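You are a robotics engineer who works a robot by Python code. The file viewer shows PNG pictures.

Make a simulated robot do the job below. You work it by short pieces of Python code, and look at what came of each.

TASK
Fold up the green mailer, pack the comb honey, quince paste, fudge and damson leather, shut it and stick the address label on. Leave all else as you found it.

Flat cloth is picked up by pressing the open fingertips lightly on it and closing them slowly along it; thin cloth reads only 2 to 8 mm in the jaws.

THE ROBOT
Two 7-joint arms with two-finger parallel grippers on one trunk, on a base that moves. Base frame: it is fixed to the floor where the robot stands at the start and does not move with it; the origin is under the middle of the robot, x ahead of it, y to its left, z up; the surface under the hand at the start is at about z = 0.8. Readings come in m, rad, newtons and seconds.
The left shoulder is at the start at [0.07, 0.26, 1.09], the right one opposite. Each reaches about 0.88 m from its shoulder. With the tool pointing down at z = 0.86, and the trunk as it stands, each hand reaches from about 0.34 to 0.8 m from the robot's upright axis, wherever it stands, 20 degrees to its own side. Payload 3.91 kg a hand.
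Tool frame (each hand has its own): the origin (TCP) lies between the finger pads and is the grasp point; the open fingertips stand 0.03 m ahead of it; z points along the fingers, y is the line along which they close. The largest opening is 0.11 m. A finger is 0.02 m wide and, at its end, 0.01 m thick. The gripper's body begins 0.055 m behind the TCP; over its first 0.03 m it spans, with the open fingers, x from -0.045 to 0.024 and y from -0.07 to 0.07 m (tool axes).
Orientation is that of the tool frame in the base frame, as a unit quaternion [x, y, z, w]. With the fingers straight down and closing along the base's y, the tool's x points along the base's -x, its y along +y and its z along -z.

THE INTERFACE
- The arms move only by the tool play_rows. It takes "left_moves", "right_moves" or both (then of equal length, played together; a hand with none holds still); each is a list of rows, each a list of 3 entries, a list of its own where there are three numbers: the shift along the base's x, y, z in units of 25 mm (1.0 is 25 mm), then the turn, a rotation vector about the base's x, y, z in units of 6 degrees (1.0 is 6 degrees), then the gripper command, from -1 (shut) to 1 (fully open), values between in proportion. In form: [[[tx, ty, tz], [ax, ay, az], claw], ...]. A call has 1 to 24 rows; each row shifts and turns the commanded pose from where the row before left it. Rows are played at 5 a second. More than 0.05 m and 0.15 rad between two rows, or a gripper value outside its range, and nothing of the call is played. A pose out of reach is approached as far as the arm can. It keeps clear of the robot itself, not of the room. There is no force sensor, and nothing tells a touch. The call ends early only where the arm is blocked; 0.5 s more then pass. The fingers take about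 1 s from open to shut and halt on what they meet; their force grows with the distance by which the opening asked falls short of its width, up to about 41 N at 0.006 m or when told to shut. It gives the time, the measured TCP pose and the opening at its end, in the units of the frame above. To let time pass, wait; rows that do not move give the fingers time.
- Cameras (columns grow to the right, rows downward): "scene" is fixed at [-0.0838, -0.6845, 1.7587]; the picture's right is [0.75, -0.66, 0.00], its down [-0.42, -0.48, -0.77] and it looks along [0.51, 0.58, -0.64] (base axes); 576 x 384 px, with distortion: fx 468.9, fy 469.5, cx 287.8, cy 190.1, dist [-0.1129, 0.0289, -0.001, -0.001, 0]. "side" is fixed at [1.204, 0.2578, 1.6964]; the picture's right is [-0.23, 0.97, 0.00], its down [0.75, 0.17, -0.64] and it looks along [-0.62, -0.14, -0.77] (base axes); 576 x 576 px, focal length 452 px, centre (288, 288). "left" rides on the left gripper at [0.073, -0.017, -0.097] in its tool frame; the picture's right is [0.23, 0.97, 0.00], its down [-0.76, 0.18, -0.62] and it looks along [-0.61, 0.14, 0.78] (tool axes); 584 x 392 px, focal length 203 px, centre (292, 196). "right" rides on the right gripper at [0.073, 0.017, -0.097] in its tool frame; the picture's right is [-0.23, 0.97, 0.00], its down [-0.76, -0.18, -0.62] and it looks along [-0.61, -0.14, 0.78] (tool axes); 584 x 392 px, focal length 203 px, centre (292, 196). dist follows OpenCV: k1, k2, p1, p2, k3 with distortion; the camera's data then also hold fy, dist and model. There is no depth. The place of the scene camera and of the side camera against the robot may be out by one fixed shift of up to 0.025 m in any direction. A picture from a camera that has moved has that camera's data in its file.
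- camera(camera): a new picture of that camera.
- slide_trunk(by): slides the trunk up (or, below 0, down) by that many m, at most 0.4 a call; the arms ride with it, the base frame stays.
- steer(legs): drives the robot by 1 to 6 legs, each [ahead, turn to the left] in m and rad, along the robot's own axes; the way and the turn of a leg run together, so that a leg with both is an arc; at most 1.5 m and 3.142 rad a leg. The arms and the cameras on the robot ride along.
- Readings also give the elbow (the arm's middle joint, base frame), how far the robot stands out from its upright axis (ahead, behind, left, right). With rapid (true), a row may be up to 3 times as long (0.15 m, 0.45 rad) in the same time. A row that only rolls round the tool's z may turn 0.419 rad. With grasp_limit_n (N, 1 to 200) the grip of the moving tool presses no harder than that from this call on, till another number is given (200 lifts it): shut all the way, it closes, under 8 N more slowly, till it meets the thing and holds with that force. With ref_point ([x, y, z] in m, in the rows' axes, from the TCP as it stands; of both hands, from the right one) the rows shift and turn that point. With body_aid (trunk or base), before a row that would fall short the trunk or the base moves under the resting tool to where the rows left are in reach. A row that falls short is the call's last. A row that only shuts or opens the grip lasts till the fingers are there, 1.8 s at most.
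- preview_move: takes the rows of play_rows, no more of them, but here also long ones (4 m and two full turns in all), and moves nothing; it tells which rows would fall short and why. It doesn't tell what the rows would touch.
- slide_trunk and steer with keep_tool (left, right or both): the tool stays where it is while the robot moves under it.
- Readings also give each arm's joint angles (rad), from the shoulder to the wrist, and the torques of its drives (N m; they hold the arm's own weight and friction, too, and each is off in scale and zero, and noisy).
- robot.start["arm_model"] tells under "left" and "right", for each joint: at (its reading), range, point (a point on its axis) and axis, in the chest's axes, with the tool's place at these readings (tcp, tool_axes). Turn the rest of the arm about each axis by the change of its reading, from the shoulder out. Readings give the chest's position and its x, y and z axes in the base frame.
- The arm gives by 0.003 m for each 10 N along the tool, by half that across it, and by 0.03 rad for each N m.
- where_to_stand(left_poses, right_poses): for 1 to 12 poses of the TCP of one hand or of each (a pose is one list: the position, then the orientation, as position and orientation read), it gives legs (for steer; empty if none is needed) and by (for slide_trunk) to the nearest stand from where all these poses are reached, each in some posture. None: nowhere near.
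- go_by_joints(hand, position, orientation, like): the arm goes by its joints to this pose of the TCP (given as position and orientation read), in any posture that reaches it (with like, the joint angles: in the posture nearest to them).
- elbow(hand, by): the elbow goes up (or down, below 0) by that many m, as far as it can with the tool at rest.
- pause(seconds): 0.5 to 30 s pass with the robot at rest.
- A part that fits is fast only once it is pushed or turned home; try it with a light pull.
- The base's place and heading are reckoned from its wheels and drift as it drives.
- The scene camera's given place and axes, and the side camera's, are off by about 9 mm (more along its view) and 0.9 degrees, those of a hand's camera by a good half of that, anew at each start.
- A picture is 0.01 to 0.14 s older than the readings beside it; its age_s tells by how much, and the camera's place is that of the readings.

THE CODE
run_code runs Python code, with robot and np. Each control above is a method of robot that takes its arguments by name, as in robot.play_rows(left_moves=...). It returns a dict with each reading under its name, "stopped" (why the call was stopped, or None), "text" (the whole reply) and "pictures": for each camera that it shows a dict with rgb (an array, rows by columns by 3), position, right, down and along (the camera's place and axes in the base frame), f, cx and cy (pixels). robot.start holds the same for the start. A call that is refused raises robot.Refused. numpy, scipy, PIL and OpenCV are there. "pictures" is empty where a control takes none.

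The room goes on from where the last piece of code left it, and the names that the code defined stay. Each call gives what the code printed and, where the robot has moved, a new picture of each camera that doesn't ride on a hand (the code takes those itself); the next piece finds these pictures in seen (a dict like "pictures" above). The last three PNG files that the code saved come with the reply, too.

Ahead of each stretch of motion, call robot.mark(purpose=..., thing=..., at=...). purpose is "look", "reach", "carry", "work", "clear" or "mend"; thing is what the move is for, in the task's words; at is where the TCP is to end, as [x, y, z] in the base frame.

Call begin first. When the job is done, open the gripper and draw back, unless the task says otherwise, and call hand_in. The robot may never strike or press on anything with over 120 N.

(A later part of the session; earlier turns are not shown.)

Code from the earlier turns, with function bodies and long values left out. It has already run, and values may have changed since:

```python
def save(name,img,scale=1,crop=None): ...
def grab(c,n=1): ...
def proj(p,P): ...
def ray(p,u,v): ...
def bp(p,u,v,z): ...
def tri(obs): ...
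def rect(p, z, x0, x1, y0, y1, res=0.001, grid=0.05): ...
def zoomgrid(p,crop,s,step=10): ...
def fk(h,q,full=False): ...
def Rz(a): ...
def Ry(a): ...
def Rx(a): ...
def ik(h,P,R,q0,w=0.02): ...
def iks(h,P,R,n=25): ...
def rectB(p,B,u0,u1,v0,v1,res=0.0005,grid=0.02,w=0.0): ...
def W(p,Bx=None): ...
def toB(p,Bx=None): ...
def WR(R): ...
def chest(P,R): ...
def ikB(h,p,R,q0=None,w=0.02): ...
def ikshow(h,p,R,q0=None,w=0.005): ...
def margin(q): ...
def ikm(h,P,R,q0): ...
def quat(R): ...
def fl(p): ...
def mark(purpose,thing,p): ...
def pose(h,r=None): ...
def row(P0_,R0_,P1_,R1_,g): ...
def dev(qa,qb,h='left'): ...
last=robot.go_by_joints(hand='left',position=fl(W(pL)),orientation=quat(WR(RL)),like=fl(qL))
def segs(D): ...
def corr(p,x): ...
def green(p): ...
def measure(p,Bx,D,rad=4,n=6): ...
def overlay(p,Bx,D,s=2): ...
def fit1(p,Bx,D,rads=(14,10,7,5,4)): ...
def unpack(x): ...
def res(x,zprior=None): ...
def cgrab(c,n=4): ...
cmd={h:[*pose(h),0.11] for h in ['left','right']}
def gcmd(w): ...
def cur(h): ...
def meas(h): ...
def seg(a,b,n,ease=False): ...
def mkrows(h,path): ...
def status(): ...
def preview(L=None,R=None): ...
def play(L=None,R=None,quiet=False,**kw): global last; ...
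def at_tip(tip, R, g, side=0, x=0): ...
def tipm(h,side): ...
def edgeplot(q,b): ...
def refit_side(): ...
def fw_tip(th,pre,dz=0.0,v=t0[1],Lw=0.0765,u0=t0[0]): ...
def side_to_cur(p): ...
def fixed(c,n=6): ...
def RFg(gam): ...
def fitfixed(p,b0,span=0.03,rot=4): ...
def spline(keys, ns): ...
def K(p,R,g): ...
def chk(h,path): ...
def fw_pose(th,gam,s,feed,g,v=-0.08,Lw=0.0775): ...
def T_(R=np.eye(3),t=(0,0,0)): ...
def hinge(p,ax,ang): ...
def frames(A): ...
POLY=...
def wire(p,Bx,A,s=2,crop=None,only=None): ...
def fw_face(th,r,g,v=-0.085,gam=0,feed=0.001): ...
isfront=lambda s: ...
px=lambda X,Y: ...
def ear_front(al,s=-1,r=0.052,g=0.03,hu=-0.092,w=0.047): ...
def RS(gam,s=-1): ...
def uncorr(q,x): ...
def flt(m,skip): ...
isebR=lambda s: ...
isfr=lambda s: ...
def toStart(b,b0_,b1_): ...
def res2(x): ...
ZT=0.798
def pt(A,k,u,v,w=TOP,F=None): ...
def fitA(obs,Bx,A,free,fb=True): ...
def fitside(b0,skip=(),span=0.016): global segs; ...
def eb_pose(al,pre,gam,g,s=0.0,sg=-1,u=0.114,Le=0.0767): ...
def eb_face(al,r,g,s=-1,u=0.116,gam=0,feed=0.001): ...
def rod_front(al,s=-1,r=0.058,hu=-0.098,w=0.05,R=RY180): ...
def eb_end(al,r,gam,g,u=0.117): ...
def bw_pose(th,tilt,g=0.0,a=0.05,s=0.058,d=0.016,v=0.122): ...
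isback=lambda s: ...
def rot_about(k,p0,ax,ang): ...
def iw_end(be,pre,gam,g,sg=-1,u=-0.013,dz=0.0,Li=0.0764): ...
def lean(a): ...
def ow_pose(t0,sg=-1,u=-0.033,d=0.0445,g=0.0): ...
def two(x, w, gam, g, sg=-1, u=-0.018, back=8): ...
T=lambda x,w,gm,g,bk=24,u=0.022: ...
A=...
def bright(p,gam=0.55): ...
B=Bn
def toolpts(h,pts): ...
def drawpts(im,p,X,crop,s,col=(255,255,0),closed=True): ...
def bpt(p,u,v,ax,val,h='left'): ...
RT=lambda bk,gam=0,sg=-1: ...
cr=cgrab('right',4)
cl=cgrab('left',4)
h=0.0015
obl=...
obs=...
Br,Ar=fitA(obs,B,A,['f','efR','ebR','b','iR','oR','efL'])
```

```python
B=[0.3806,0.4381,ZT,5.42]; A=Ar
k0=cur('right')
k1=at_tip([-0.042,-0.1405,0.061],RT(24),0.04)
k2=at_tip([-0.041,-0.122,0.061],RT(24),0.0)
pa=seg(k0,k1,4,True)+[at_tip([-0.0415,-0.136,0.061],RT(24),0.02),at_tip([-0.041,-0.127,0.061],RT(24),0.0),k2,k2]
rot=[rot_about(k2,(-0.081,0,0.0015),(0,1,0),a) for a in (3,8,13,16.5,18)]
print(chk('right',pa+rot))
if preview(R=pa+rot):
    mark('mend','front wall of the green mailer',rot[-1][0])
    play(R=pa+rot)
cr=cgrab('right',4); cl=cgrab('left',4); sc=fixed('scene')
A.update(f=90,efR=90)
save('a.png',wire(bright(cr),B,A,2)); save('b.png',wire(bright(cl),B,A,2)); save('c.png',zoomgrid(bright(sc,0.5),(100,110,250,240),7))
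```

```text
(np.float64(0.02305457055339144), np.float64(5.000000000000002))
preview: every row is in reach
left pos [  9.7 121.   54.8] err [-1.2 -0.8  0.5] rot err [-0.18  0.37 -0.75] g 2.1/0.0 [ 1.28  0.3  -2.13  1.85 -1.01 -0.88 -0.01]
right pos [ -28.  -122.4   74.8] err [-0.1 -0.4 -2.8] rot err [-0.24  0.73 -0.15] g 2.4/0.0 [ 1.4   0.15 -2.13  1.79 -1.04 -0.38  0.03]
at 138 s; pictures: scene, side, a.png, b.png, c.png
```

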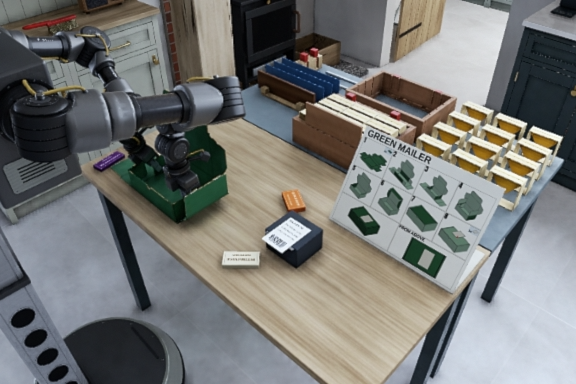

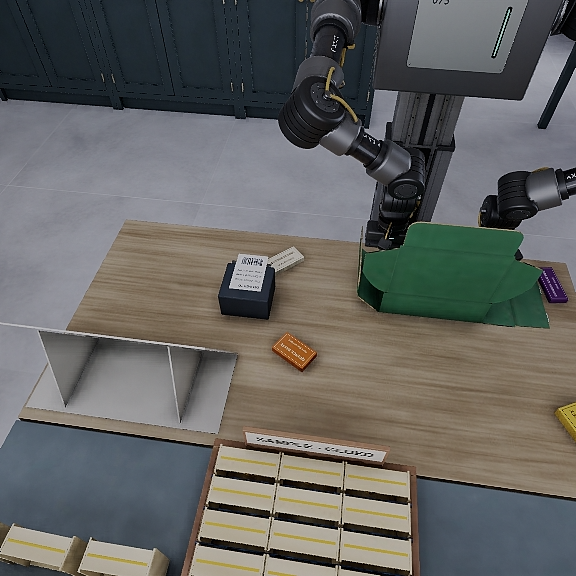

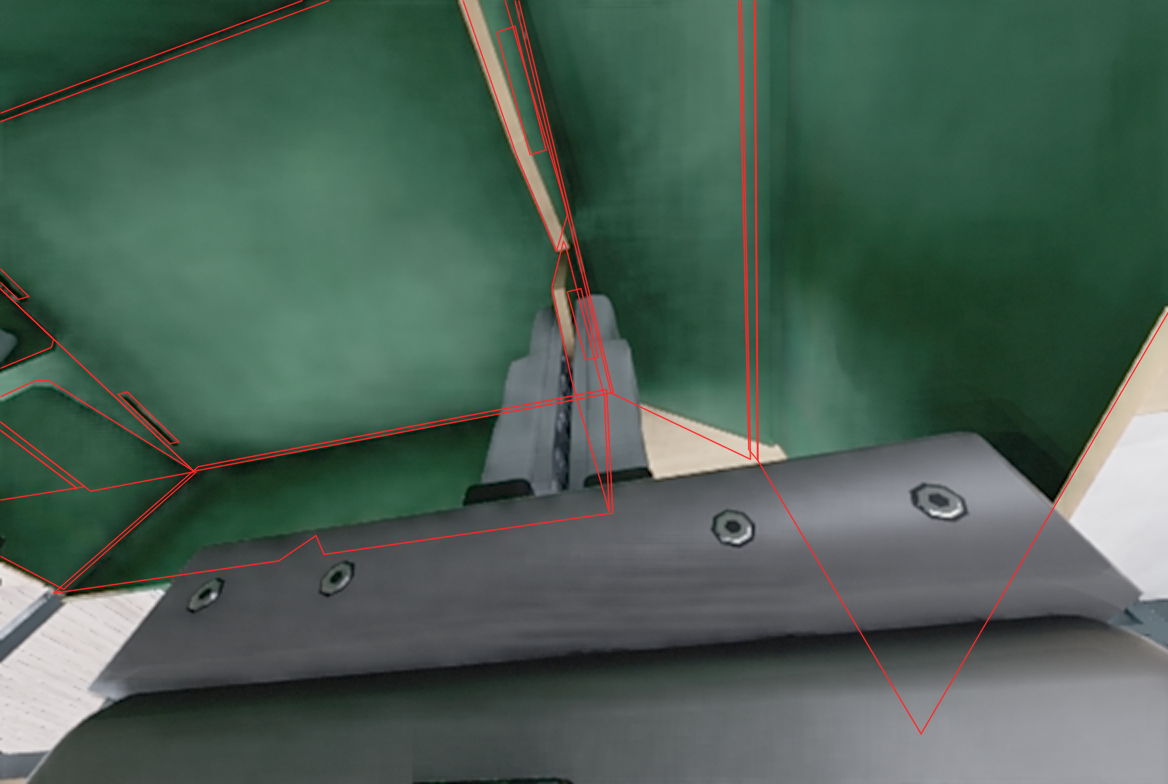

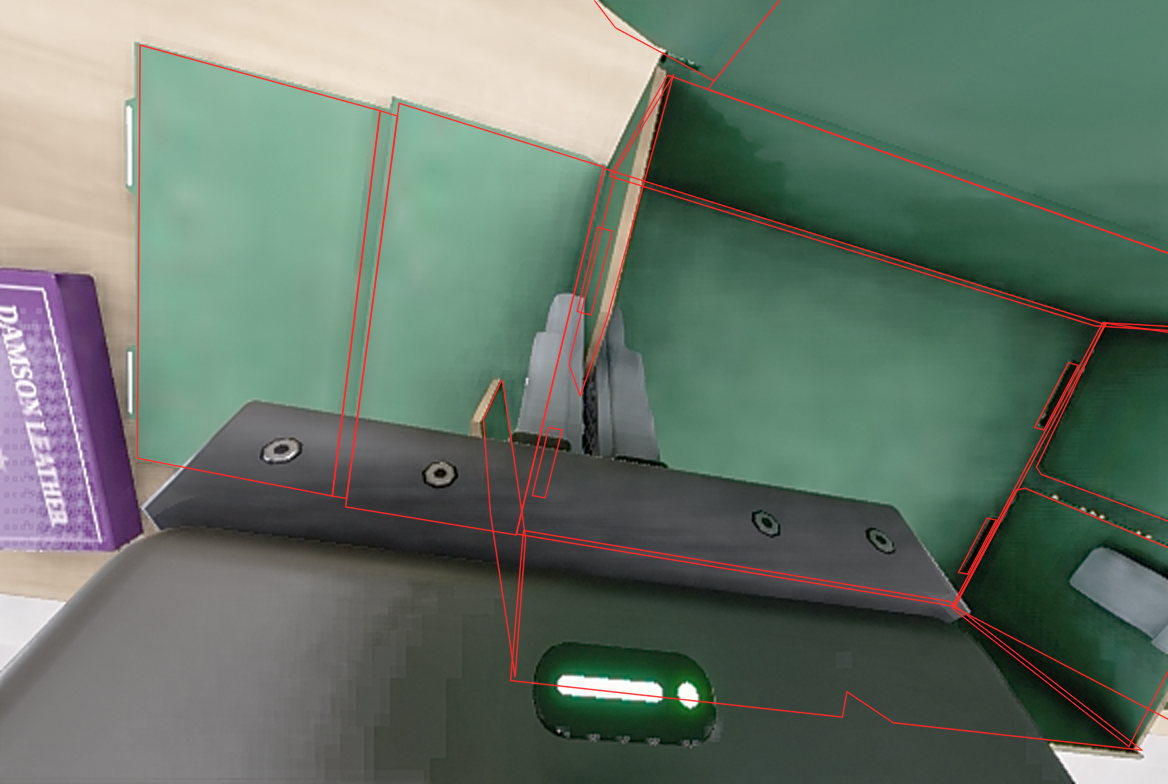

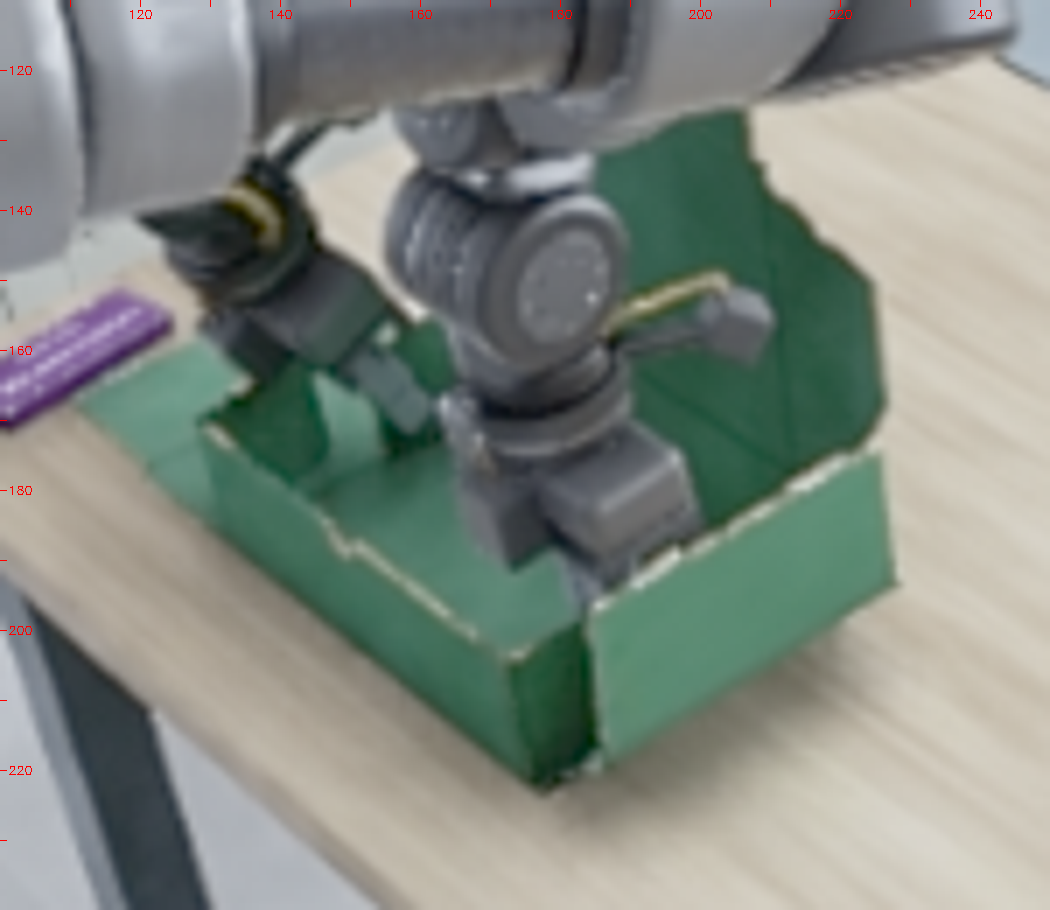

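```python
cmd['right'][0]=cmd['right'][0]+np.array([0,0,-0.0027])
print([k for k in last if 'torq' in k]); tq0=np.array(last[[k for k in last if 'torq' in k and 'left' in k][0]]); print(tq0)
L0=cur('left'); C=(0.017,0.122,0.041)
pa=[L0]+[rot_about(L0,C,(0,1,0),-a) for a in (2,5,8,10,11)]
if preview(L=pa):
    mark('work','front wall of the green mailer',pa[-1][0])
    play(L=pa,grasp_limit_n=5)
print(np.array(last[[k for k in last if 'torq' in k and 'left' in k][0]]))
cr=cgrab('right',4); cl=cgrab('left',4); sc=fixed('scene')
def prot(h='left'): return toolpts(h,[(-0.045,-0.018,-0.059),(-0.045,0.018,-0.059),(-0.045,0.018,-0.093),(-0.045,-0.018,-0.093)])
print(np.round(toB(prot())*1e3,1))
save('a.png',wire(bright(cr),B,A,2)); save('b.png',wire(bright(cl),B,A,2)); crop=(105,125,185,205); save('c.png',drawpts(zoomgrid(bright(sc,0.5),crop,12),sc,prot(),crop,12))
```

```text
['left_joint torques', 'right_joint torques']
[23.51  0.29  5.77  1.2   0.16  0.07 -0.22]
preview: every row is in reach
left pos [  8.7 121.1  53.9] err [ 0.2 -0.7  1. ] rot err [ 0.24  1.76 -0.71] g 2.8/0.0 [ 1.23  0.27 -2.16  1.88 -1.05 -1.11  0.08]
right pos [ -27.2 -120.8   74.4] err [ 0.7  1.2 -0.5] rot err [-0.25  0.73 -0.04] g 2.4/0.0 [ 1.4   0.15 -2.13  1.79 -1.04 -0.38  0.03]
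[20.72 -3.97  5.61  2.68  1.01  0.05  0.01]
[[-62.4 136.8  76.9]
 [-61.2 100.8  76.9]
 [-80.5 100.1 104.9]
 [-81.7 136.1 104.9]]
at 140 s; pictures: scene, side, a.png, b.png, c.png
```

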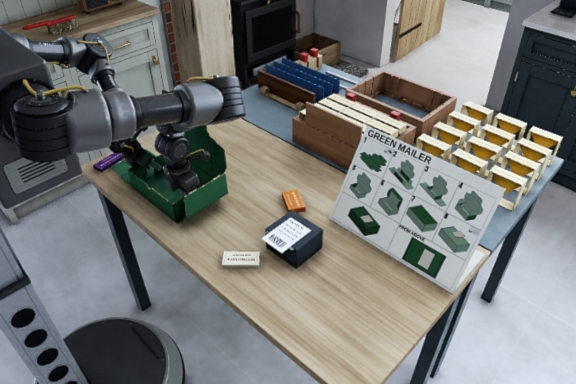

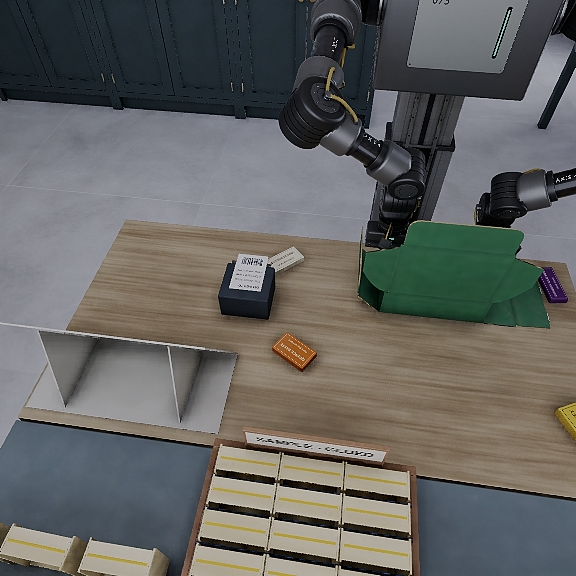

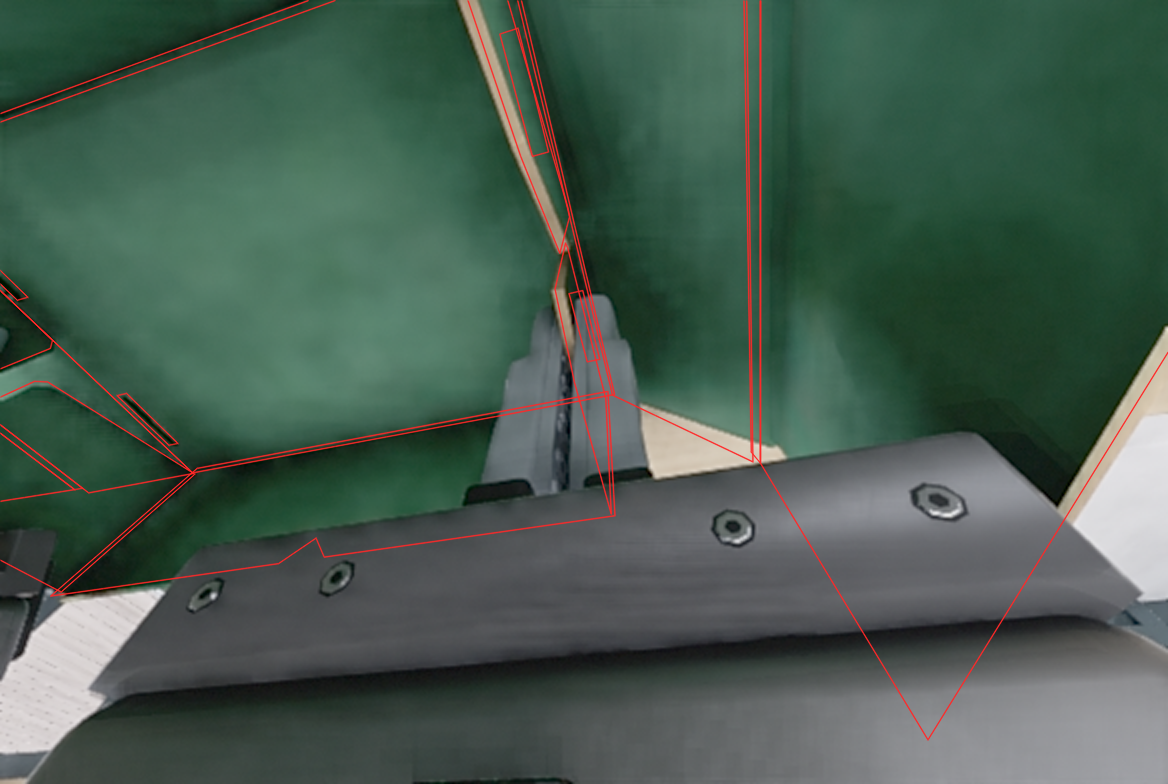

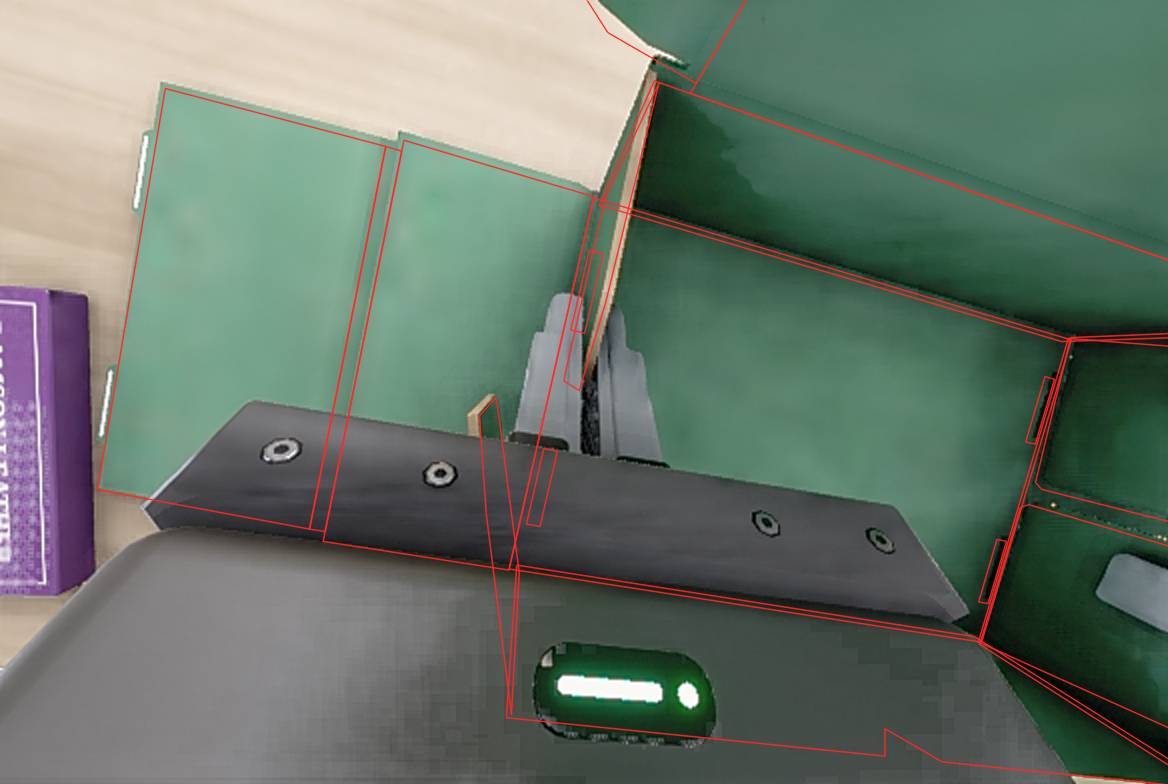

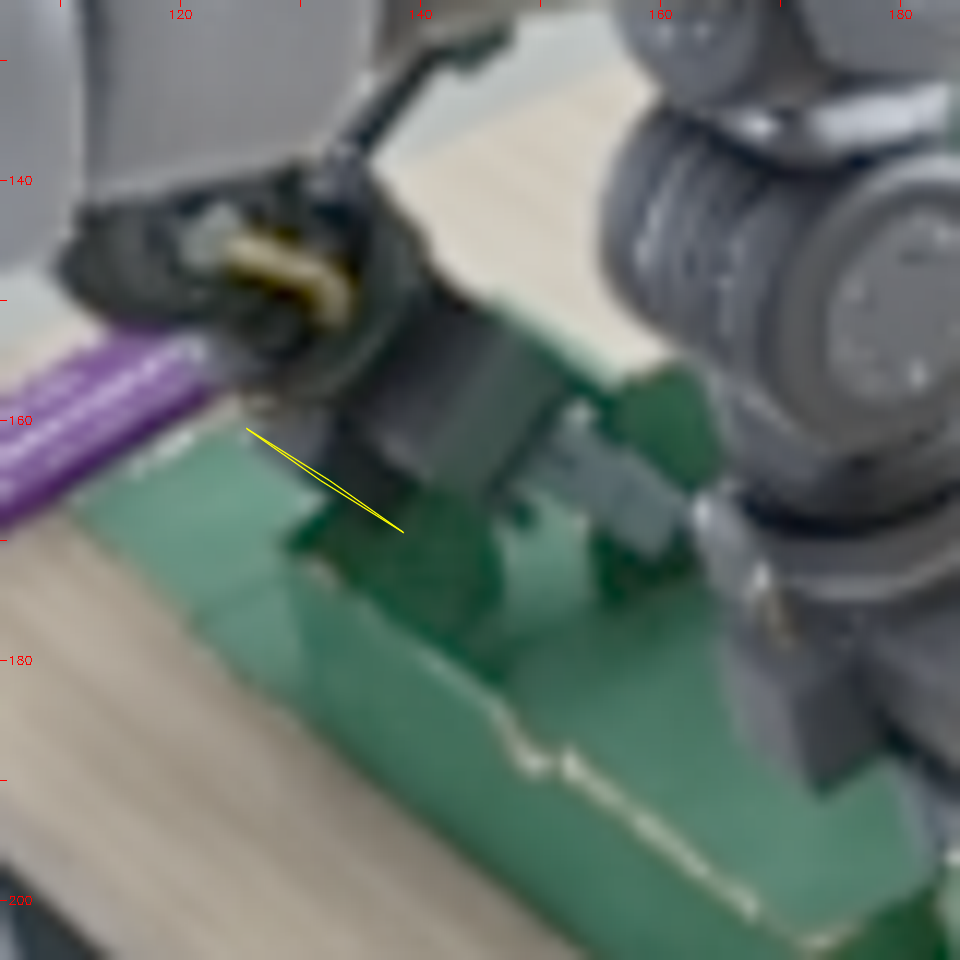

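```python
cr=cgrab('right',10)
crop=(0,230,90,340); s=10
im=zoomgrid(bright(cr,0.4),crop,s); save('a.png',im)
im=drawpts(im.copy(),cr,prot(),crop,s)
im=drawpts(im,cr,W(np.array([pt(A,'efL',*q,0.003) for q in POLY['efL']])),crop,s,(255,0,0))
im=drawpts(im,cr,toolpts('left',[(-0.024,0.018,-0.059),(-0.045,0.018,-0.059),(-0.045,0.018,-0.093),(-0.024,0.018,-0.093)]),crop,s,(0,255,255))
save('b.png',im)
```

```text
at 140 s; pictures: a.png, b.png
```

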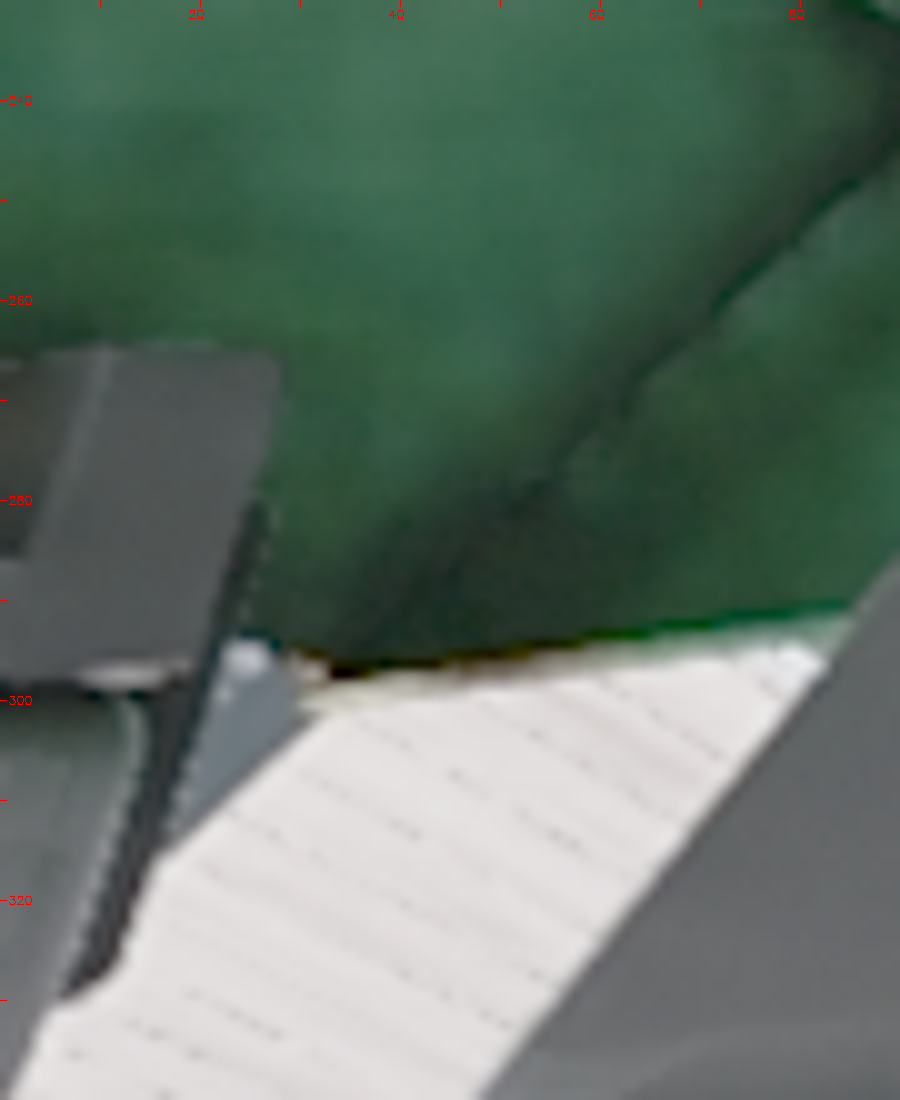

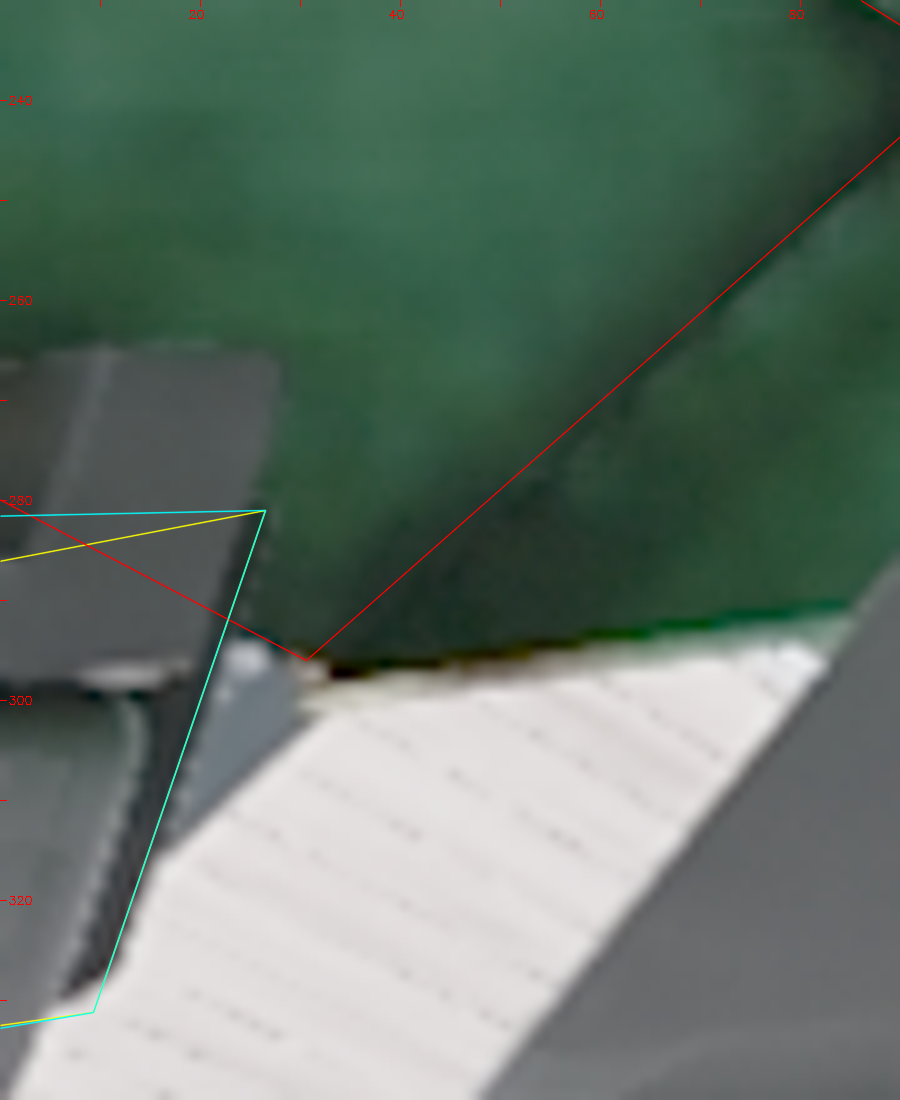

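```python
L1=cur('left')
k=rot_about(L1,C,(0,1,0),-3.5); k=(k[0]+np.array([0,0,-0.0005]),k[1],0.0)
play(L=seg(L1,k,2))
print(np.round(toB(prot())*1e3,1), last['left_joint torques'])
play(L=[k],grasp_limit_n=200)
print(np.round(toB(prot())*1e3,1), last['left_joint torques'])
cr=cgrab('right',6); cl=cgrab('left',4)
save('a.png',wire(bright(cr),B,A,2)); save('b.png',wire(bright(cl),B,A,2))
```

```text
left pos [  9.2 121.8  54.8] err [ 1.5 -0.   3. ] rot err [ 0.43  3.08 -0.62] g 3.1/0.0 [ 1.22  0.27 -2.16  1.88 -1.07 -1.17  0.1 ]
right pos [ -27.4 -120.8   74.6] err [ 0.5  1.2 -0.3] rot err [-0.25  0.5  -0.16] g 2.4/0.0 [ 1.4   0.15 -2.13  1.79 -1.04 -0.39  0.03]
[[-62.7 137.3  75.1]
 [-61.5 101.3  75.1]
 [-81.8 100.6 102.3]
 [-83.1 136.5 102.3]] [13.07, -1.57, 3.12, 2.71, 0.6, 0.45, 0.06]
left pos [  9.2 122.   55.2] err [1.4 0.2 3.4] rot err [ 0.57  2.83 -0.68] g 2.0/0.0 [ 1.21  0.27 -2.15  1.88 -1.09 -1.18  0.11]
right pos [ -27.4 -120.8   74.5] err [ 0.5  1.2 -0.4] rot err [-0.25  0.5  -0.16] g 2.4/0.0 [ 1.4   0.15 -2.13  1.79 -1.04 -0.39  0.03]
[[-62.9 137.5  75.2]
 [-61.7 101.5  75.1]
 [-82.1 100.8 102.2]
 [-83.3 136.7 102.4]] [13.05, -2.0, 2.89, 2.65, 0.45, 0.5, -0.01]
at 141 s; pictures: scene, side, a.png, b.png
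```

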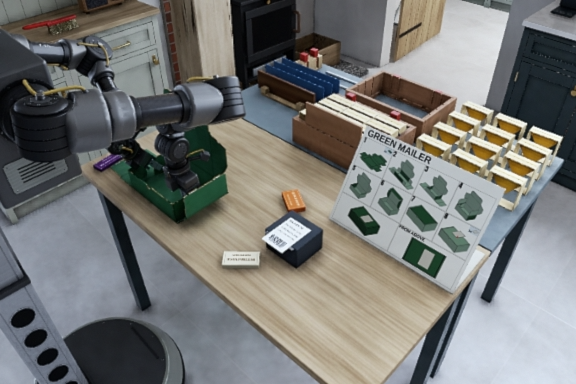

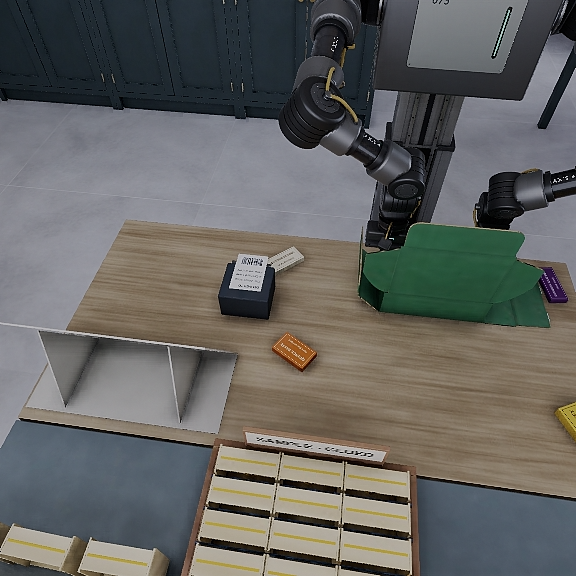

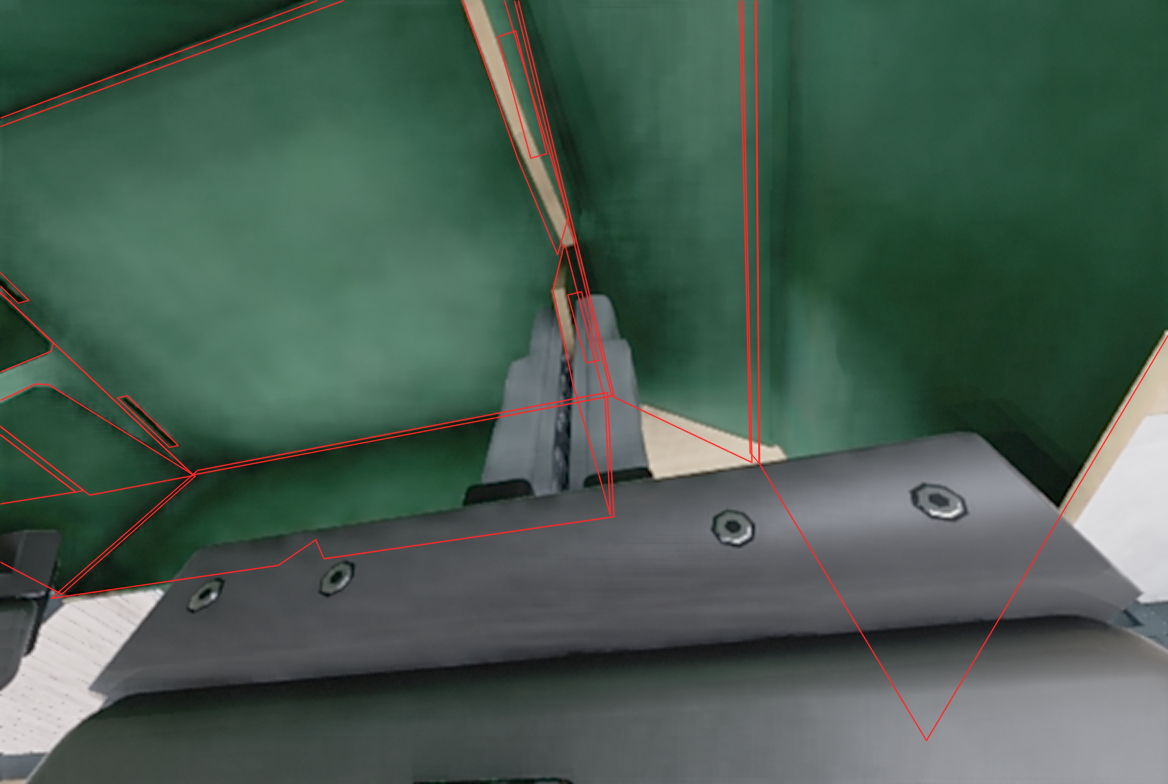

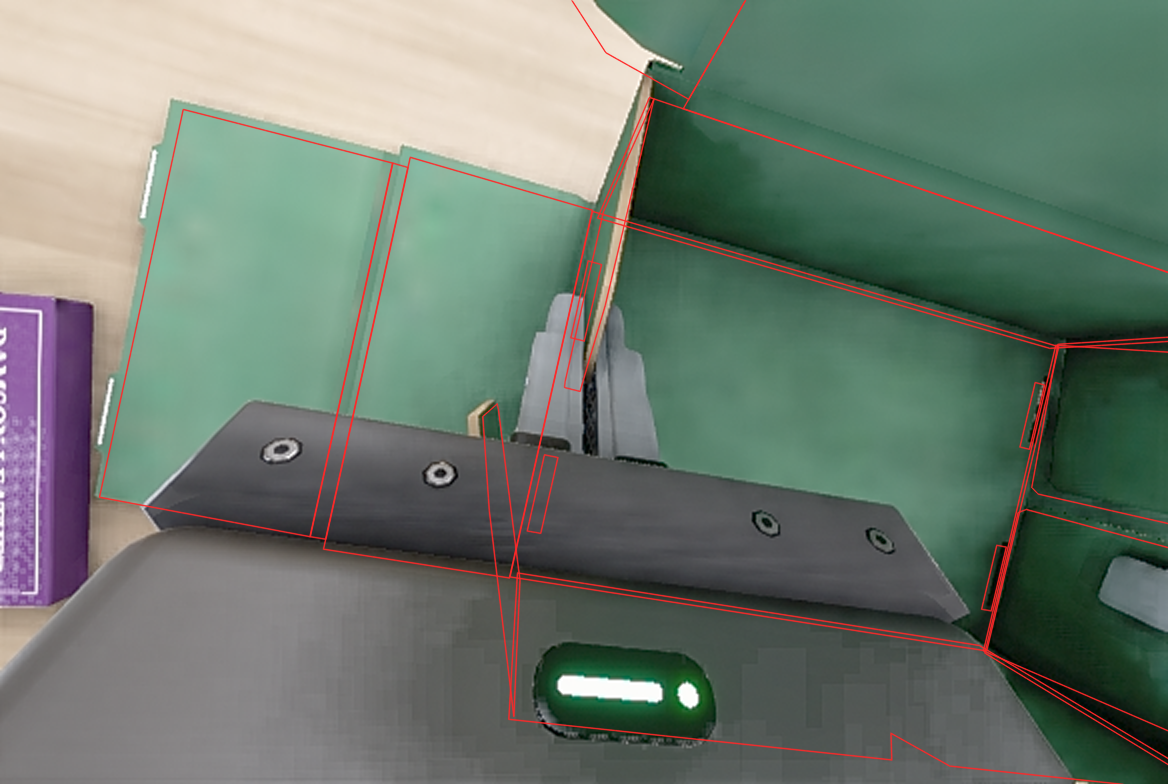

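```python
save('a.png',zoomgrid(bright(cl,0.6),(180,10,360,130),6))
save('b.png',zoomgrid(bright(cl,0.4),(470,150,584,320),6))
save('c.png',zoomgrid(bright(cr,0.6),(220,0,340,200),5))
```

```text
at 141 s; pictures: a.png, b.png, c.png
```

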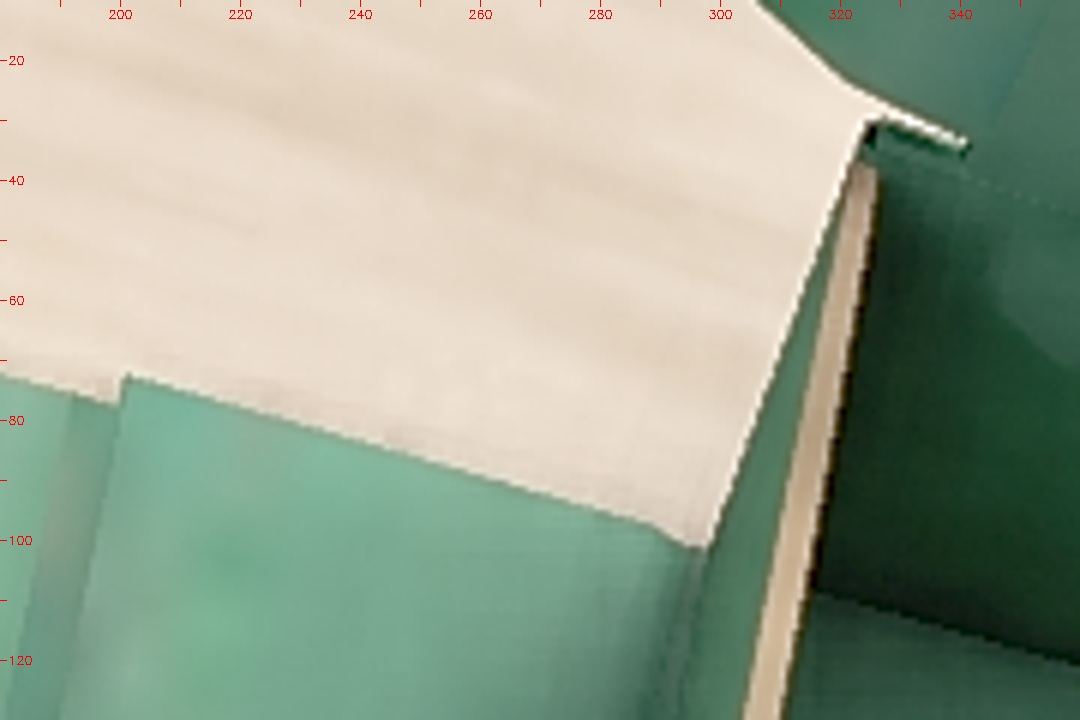

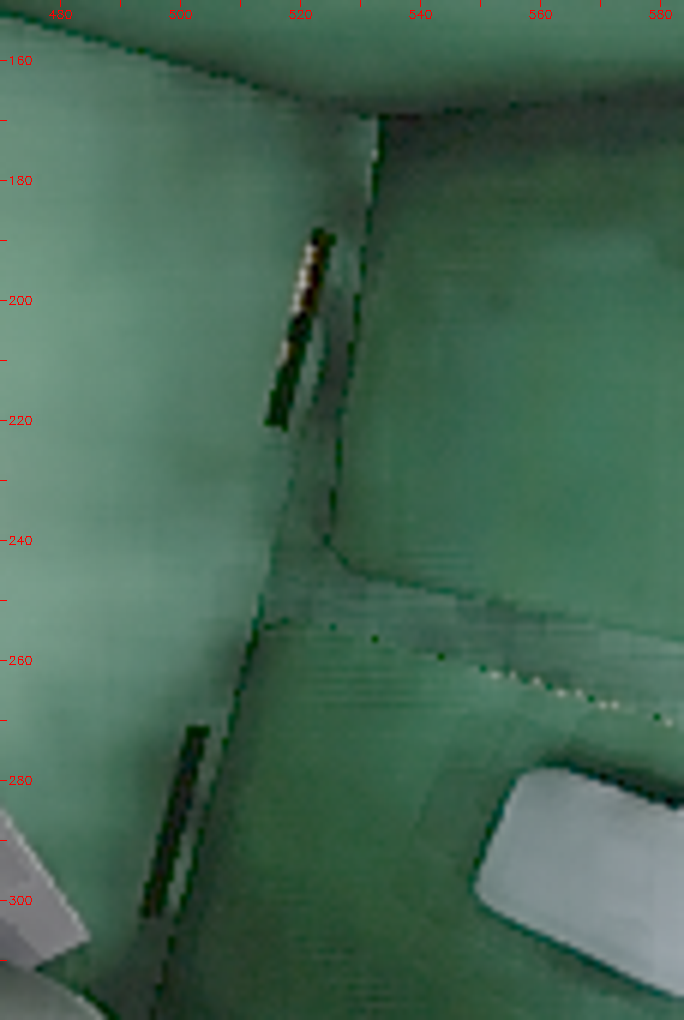

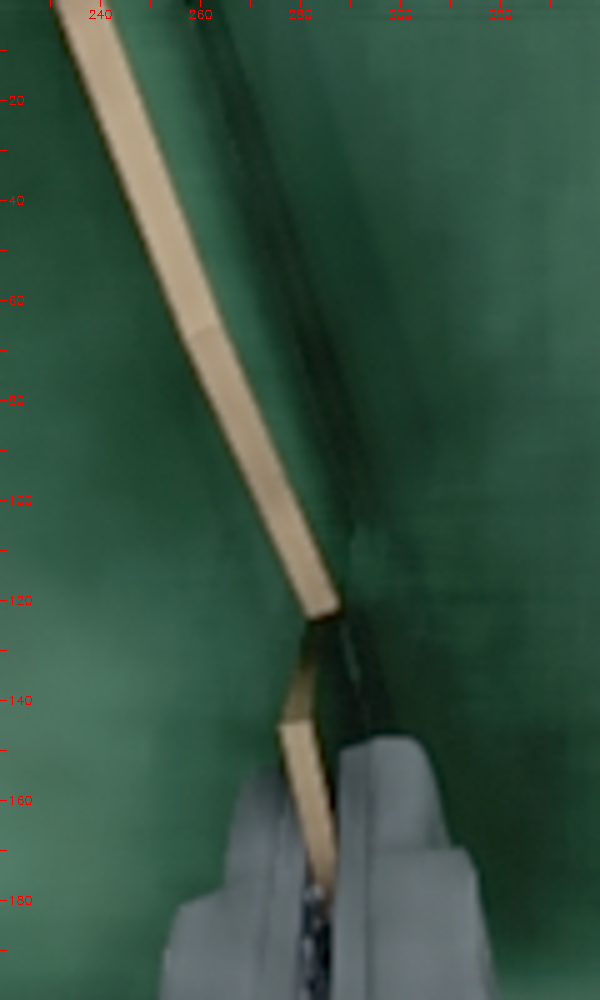

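```python
obl=[(cl,'base',60,-120,524,188.5,0.002),(cl,'base',26,-120,516,221.5,0.002),(cl,'base',-26,-120,503,271,0.002),(cl,'base',-60,-120,495,303,0.002),(cl,'oL',81.5,201.5,201,72.5,0.003),(cl,'iL',75,283.4,86,50,0.003),
(cl,'b',157.5,122,325,31.5,0.0015),(cl,'ebR',86,-197.5,525.5,243,0.003),(cl,'efR',-86,-197.5,515,254,0.003)]
Bl,Al=fitA(obl,B,A,['b','ebR'])
obr=[(cr,'ebR',140,-198.6,284.5,122.5,h),(cr,'ebR',151.6,-175,260,67,h),(cr,'efR',-140,-198.6,279,144.5,h)]
_,Ar=fitA(obr,[B[0]+0.0004,B[1]+0.0008,ZT,B[3]],A,['b','ebR','f','efR'],fb=False)
```

```text
[0.3837 0.4393 0.798  5.6315] {'b': 86.6, 'ebR': 83.7} [-4.5 -0.1 -4.  -1.  -2.4 -1.7 -1.8 -1.9  3.3  2.7  4.5  1.4  1.1  0.2  0.  -0.1 -4.3 -2.5]
[0.381  0.4389 0.798  5.42  ] {'b': 87.2, 'ebR': 85.1, 'f': 89.8, 'efR': 89.4} [-1.4 -1.5  1.2  0.5 -0.   0. ]
at 141 s; pictures: none, as the robot has not moved
```

```python
B=[0.3815,0.4390,ZT,5.45]
k0=cur('right')
k1=(k0[0]+np.array([-0.001,0,0.004]),k0[1],0.03)
k2=at_tip([-0.02,-0.124,0.10],RT(10),0.045)
keys=[k0,k1,k2,T(0.045,0.15,18,0.05,18,0.0),T(0.105,0.13,42,0.05,24,0.015),T(0.112,0.048,65,0.05)]
pa=spline(keys,[2,2,3,4,4])
print(chk('right',pa))
if preview(R=pa):
    mark('reach','right side wall of the green mailer',pa[-1][0])
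    play(R=pa)
cr=cgrab('right',4); cl=cgrab('left',4); sc=fixed('scene')
A.update(b=87,f=90,efR=85,ebR=85,oR=40,sR=25,iR=25)
save('a.png',wire(bright(cr),B,A,2)); save('b.png',wire(bright(cl),B,A,2)); save('c.png',wire(bright(sc,0.5),B,A,7,(100,110,250,240)))
```

```text
(np.float64(0.03103294288025797), np.float64(6.561441092535034))
preview: every row is in reach
left pos [  6.  118.5  54.4] err [-0.8 -2.5  2.6] rot err [ 0.47  2.72 -1.08] g 2.0/0.0 [ 1.22  0.26 -2.17  1.88 -1.06 -1.18  0.1 ]
right pos [  10.6 -252.2   80.2] err [ 1.6  0.7 -2.8] rot err [-0.43  0.43  0.35] g 50.2/50.0 [ 0.86  0.94 -1.88  1.63  0.25  0.3  -0.85]
at 145 s; pictures: scene, side, a.png, b.png, c.png
```

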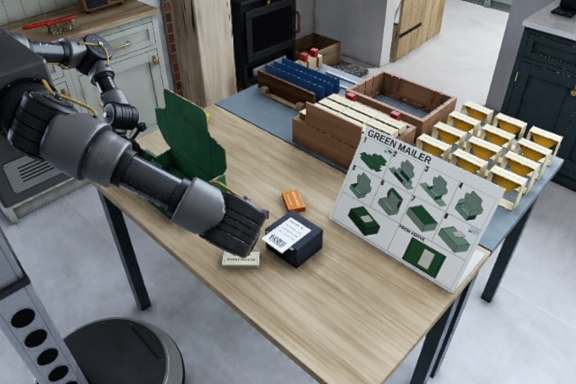

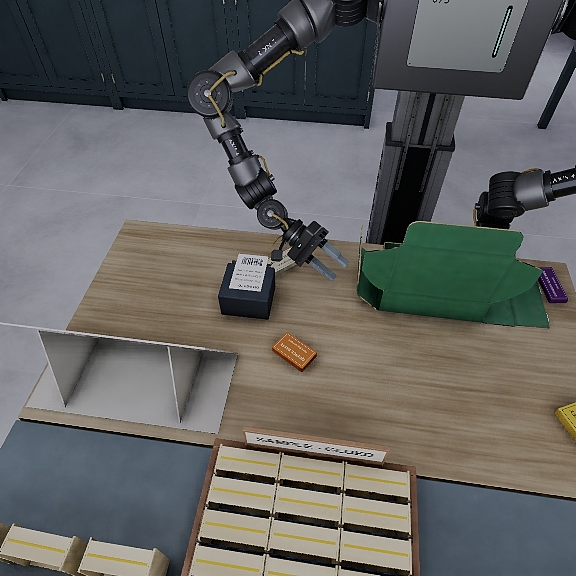

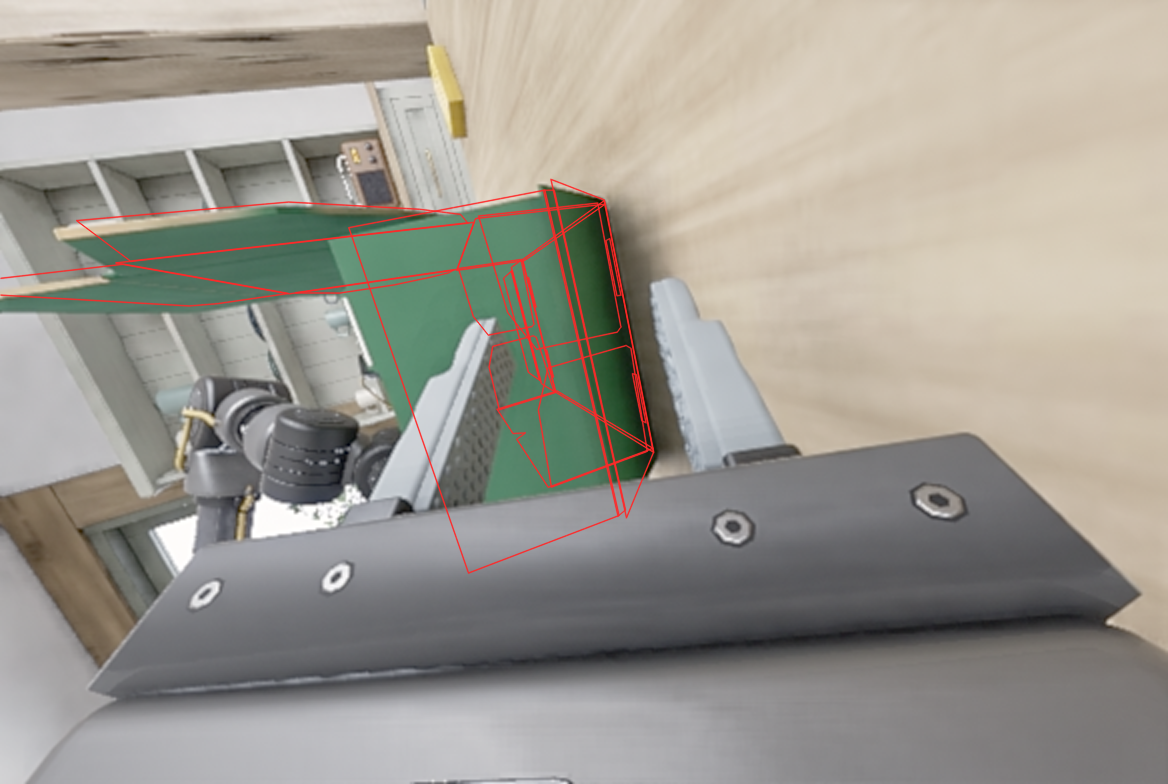

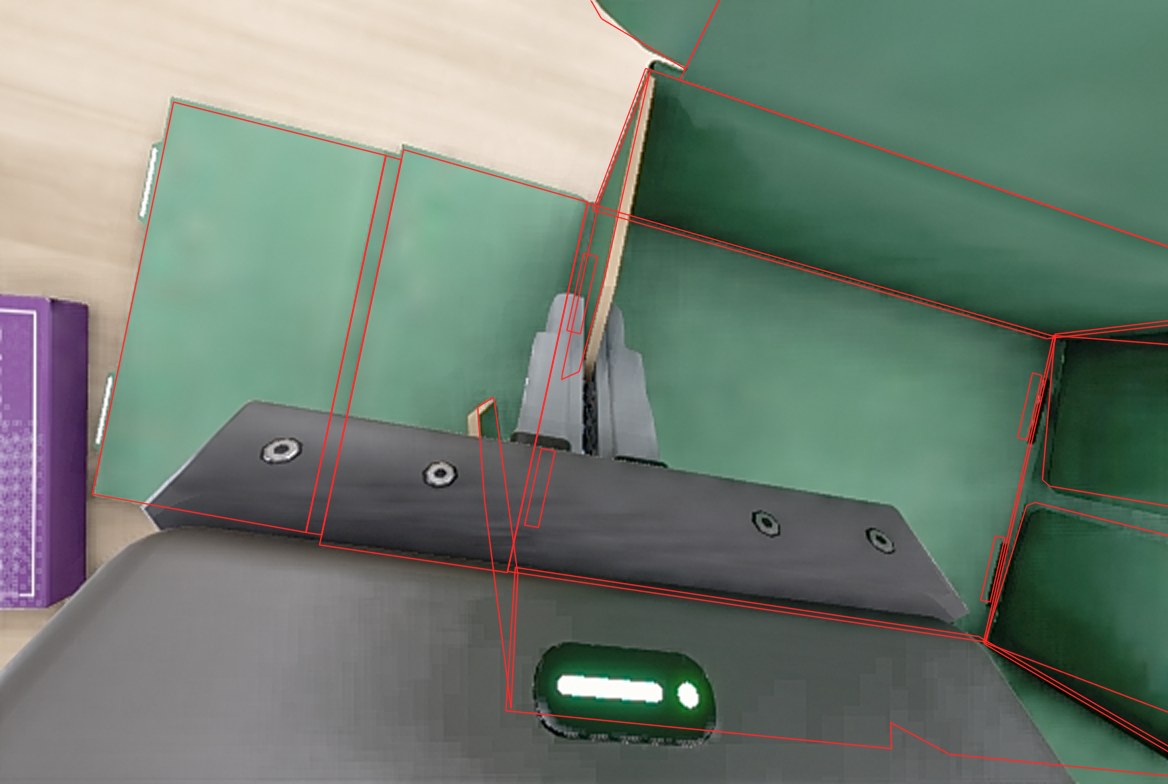

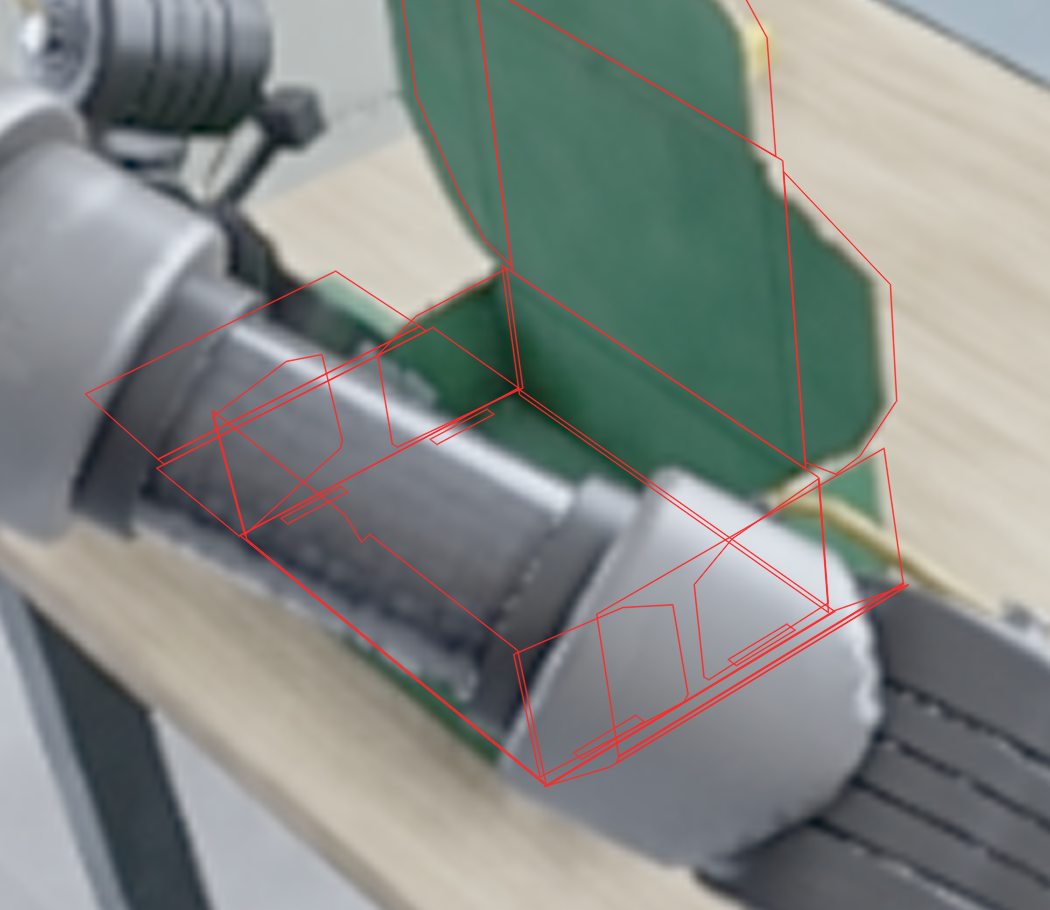

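```python
k0=cur('right')
keys=[k0,T(0.06,0.056,65,0.05),T(0.012,0.067,58,0.05),T(0.004,0.069,32,0.054),T(0.003,0.068,8,0.058),T(0.003,0.056,0,0.058),T(0.003,0.044,0,0.052)]
pa=spline(keys,[3,4,4,4,2,2])
print(chk('right',pa))
if preview(R=pa):
    mark('work','right side wall of the green mailer',pa[-1][0])
    play(R=pa)
cr=cgrab('right',4); cl=cgrab('left',4); sc=fixed('scene')
A.update(efR=90,ebR=90,oR=90,sR=67,iR=67)
print(tipm('right',1),tipm('right',-1))
save('a.png',wire(bright(cr),B,A,2)); save('b.png',wire(bright(cl),B,A,2)); save('c.png',zoomgrid(bright(sc,0.5),(100,110,250,240),7))
```

```text
(np.float64(0.018824302043660007), np.float64(6.500000000000014))
preview: every row is in reach
left pos [  6.5 119.8  55.6] err [-0.3 -1.2  3.8] rot err [ 0.47  3.08 -0.72] g 2.0/0.0 [ 1.21  0.26 -2.15  1.88 -1.08 -1.17  0.11]
right pos [  10.2 -100.6   72.2] err [ 1.2  1.4 -1. ] rot err [-0.57  0.24 -0.54] g 52.3/52.0 [ 1.27  0.12 -2.02  1.76 -1.18 -0.79  0.06]
[ 0.0228 -0.1272  0.0432] [ 0.0233 -0.0749  0.0427]
at 150 s; pictures: scene, side, a.png, b.png, c.png
```

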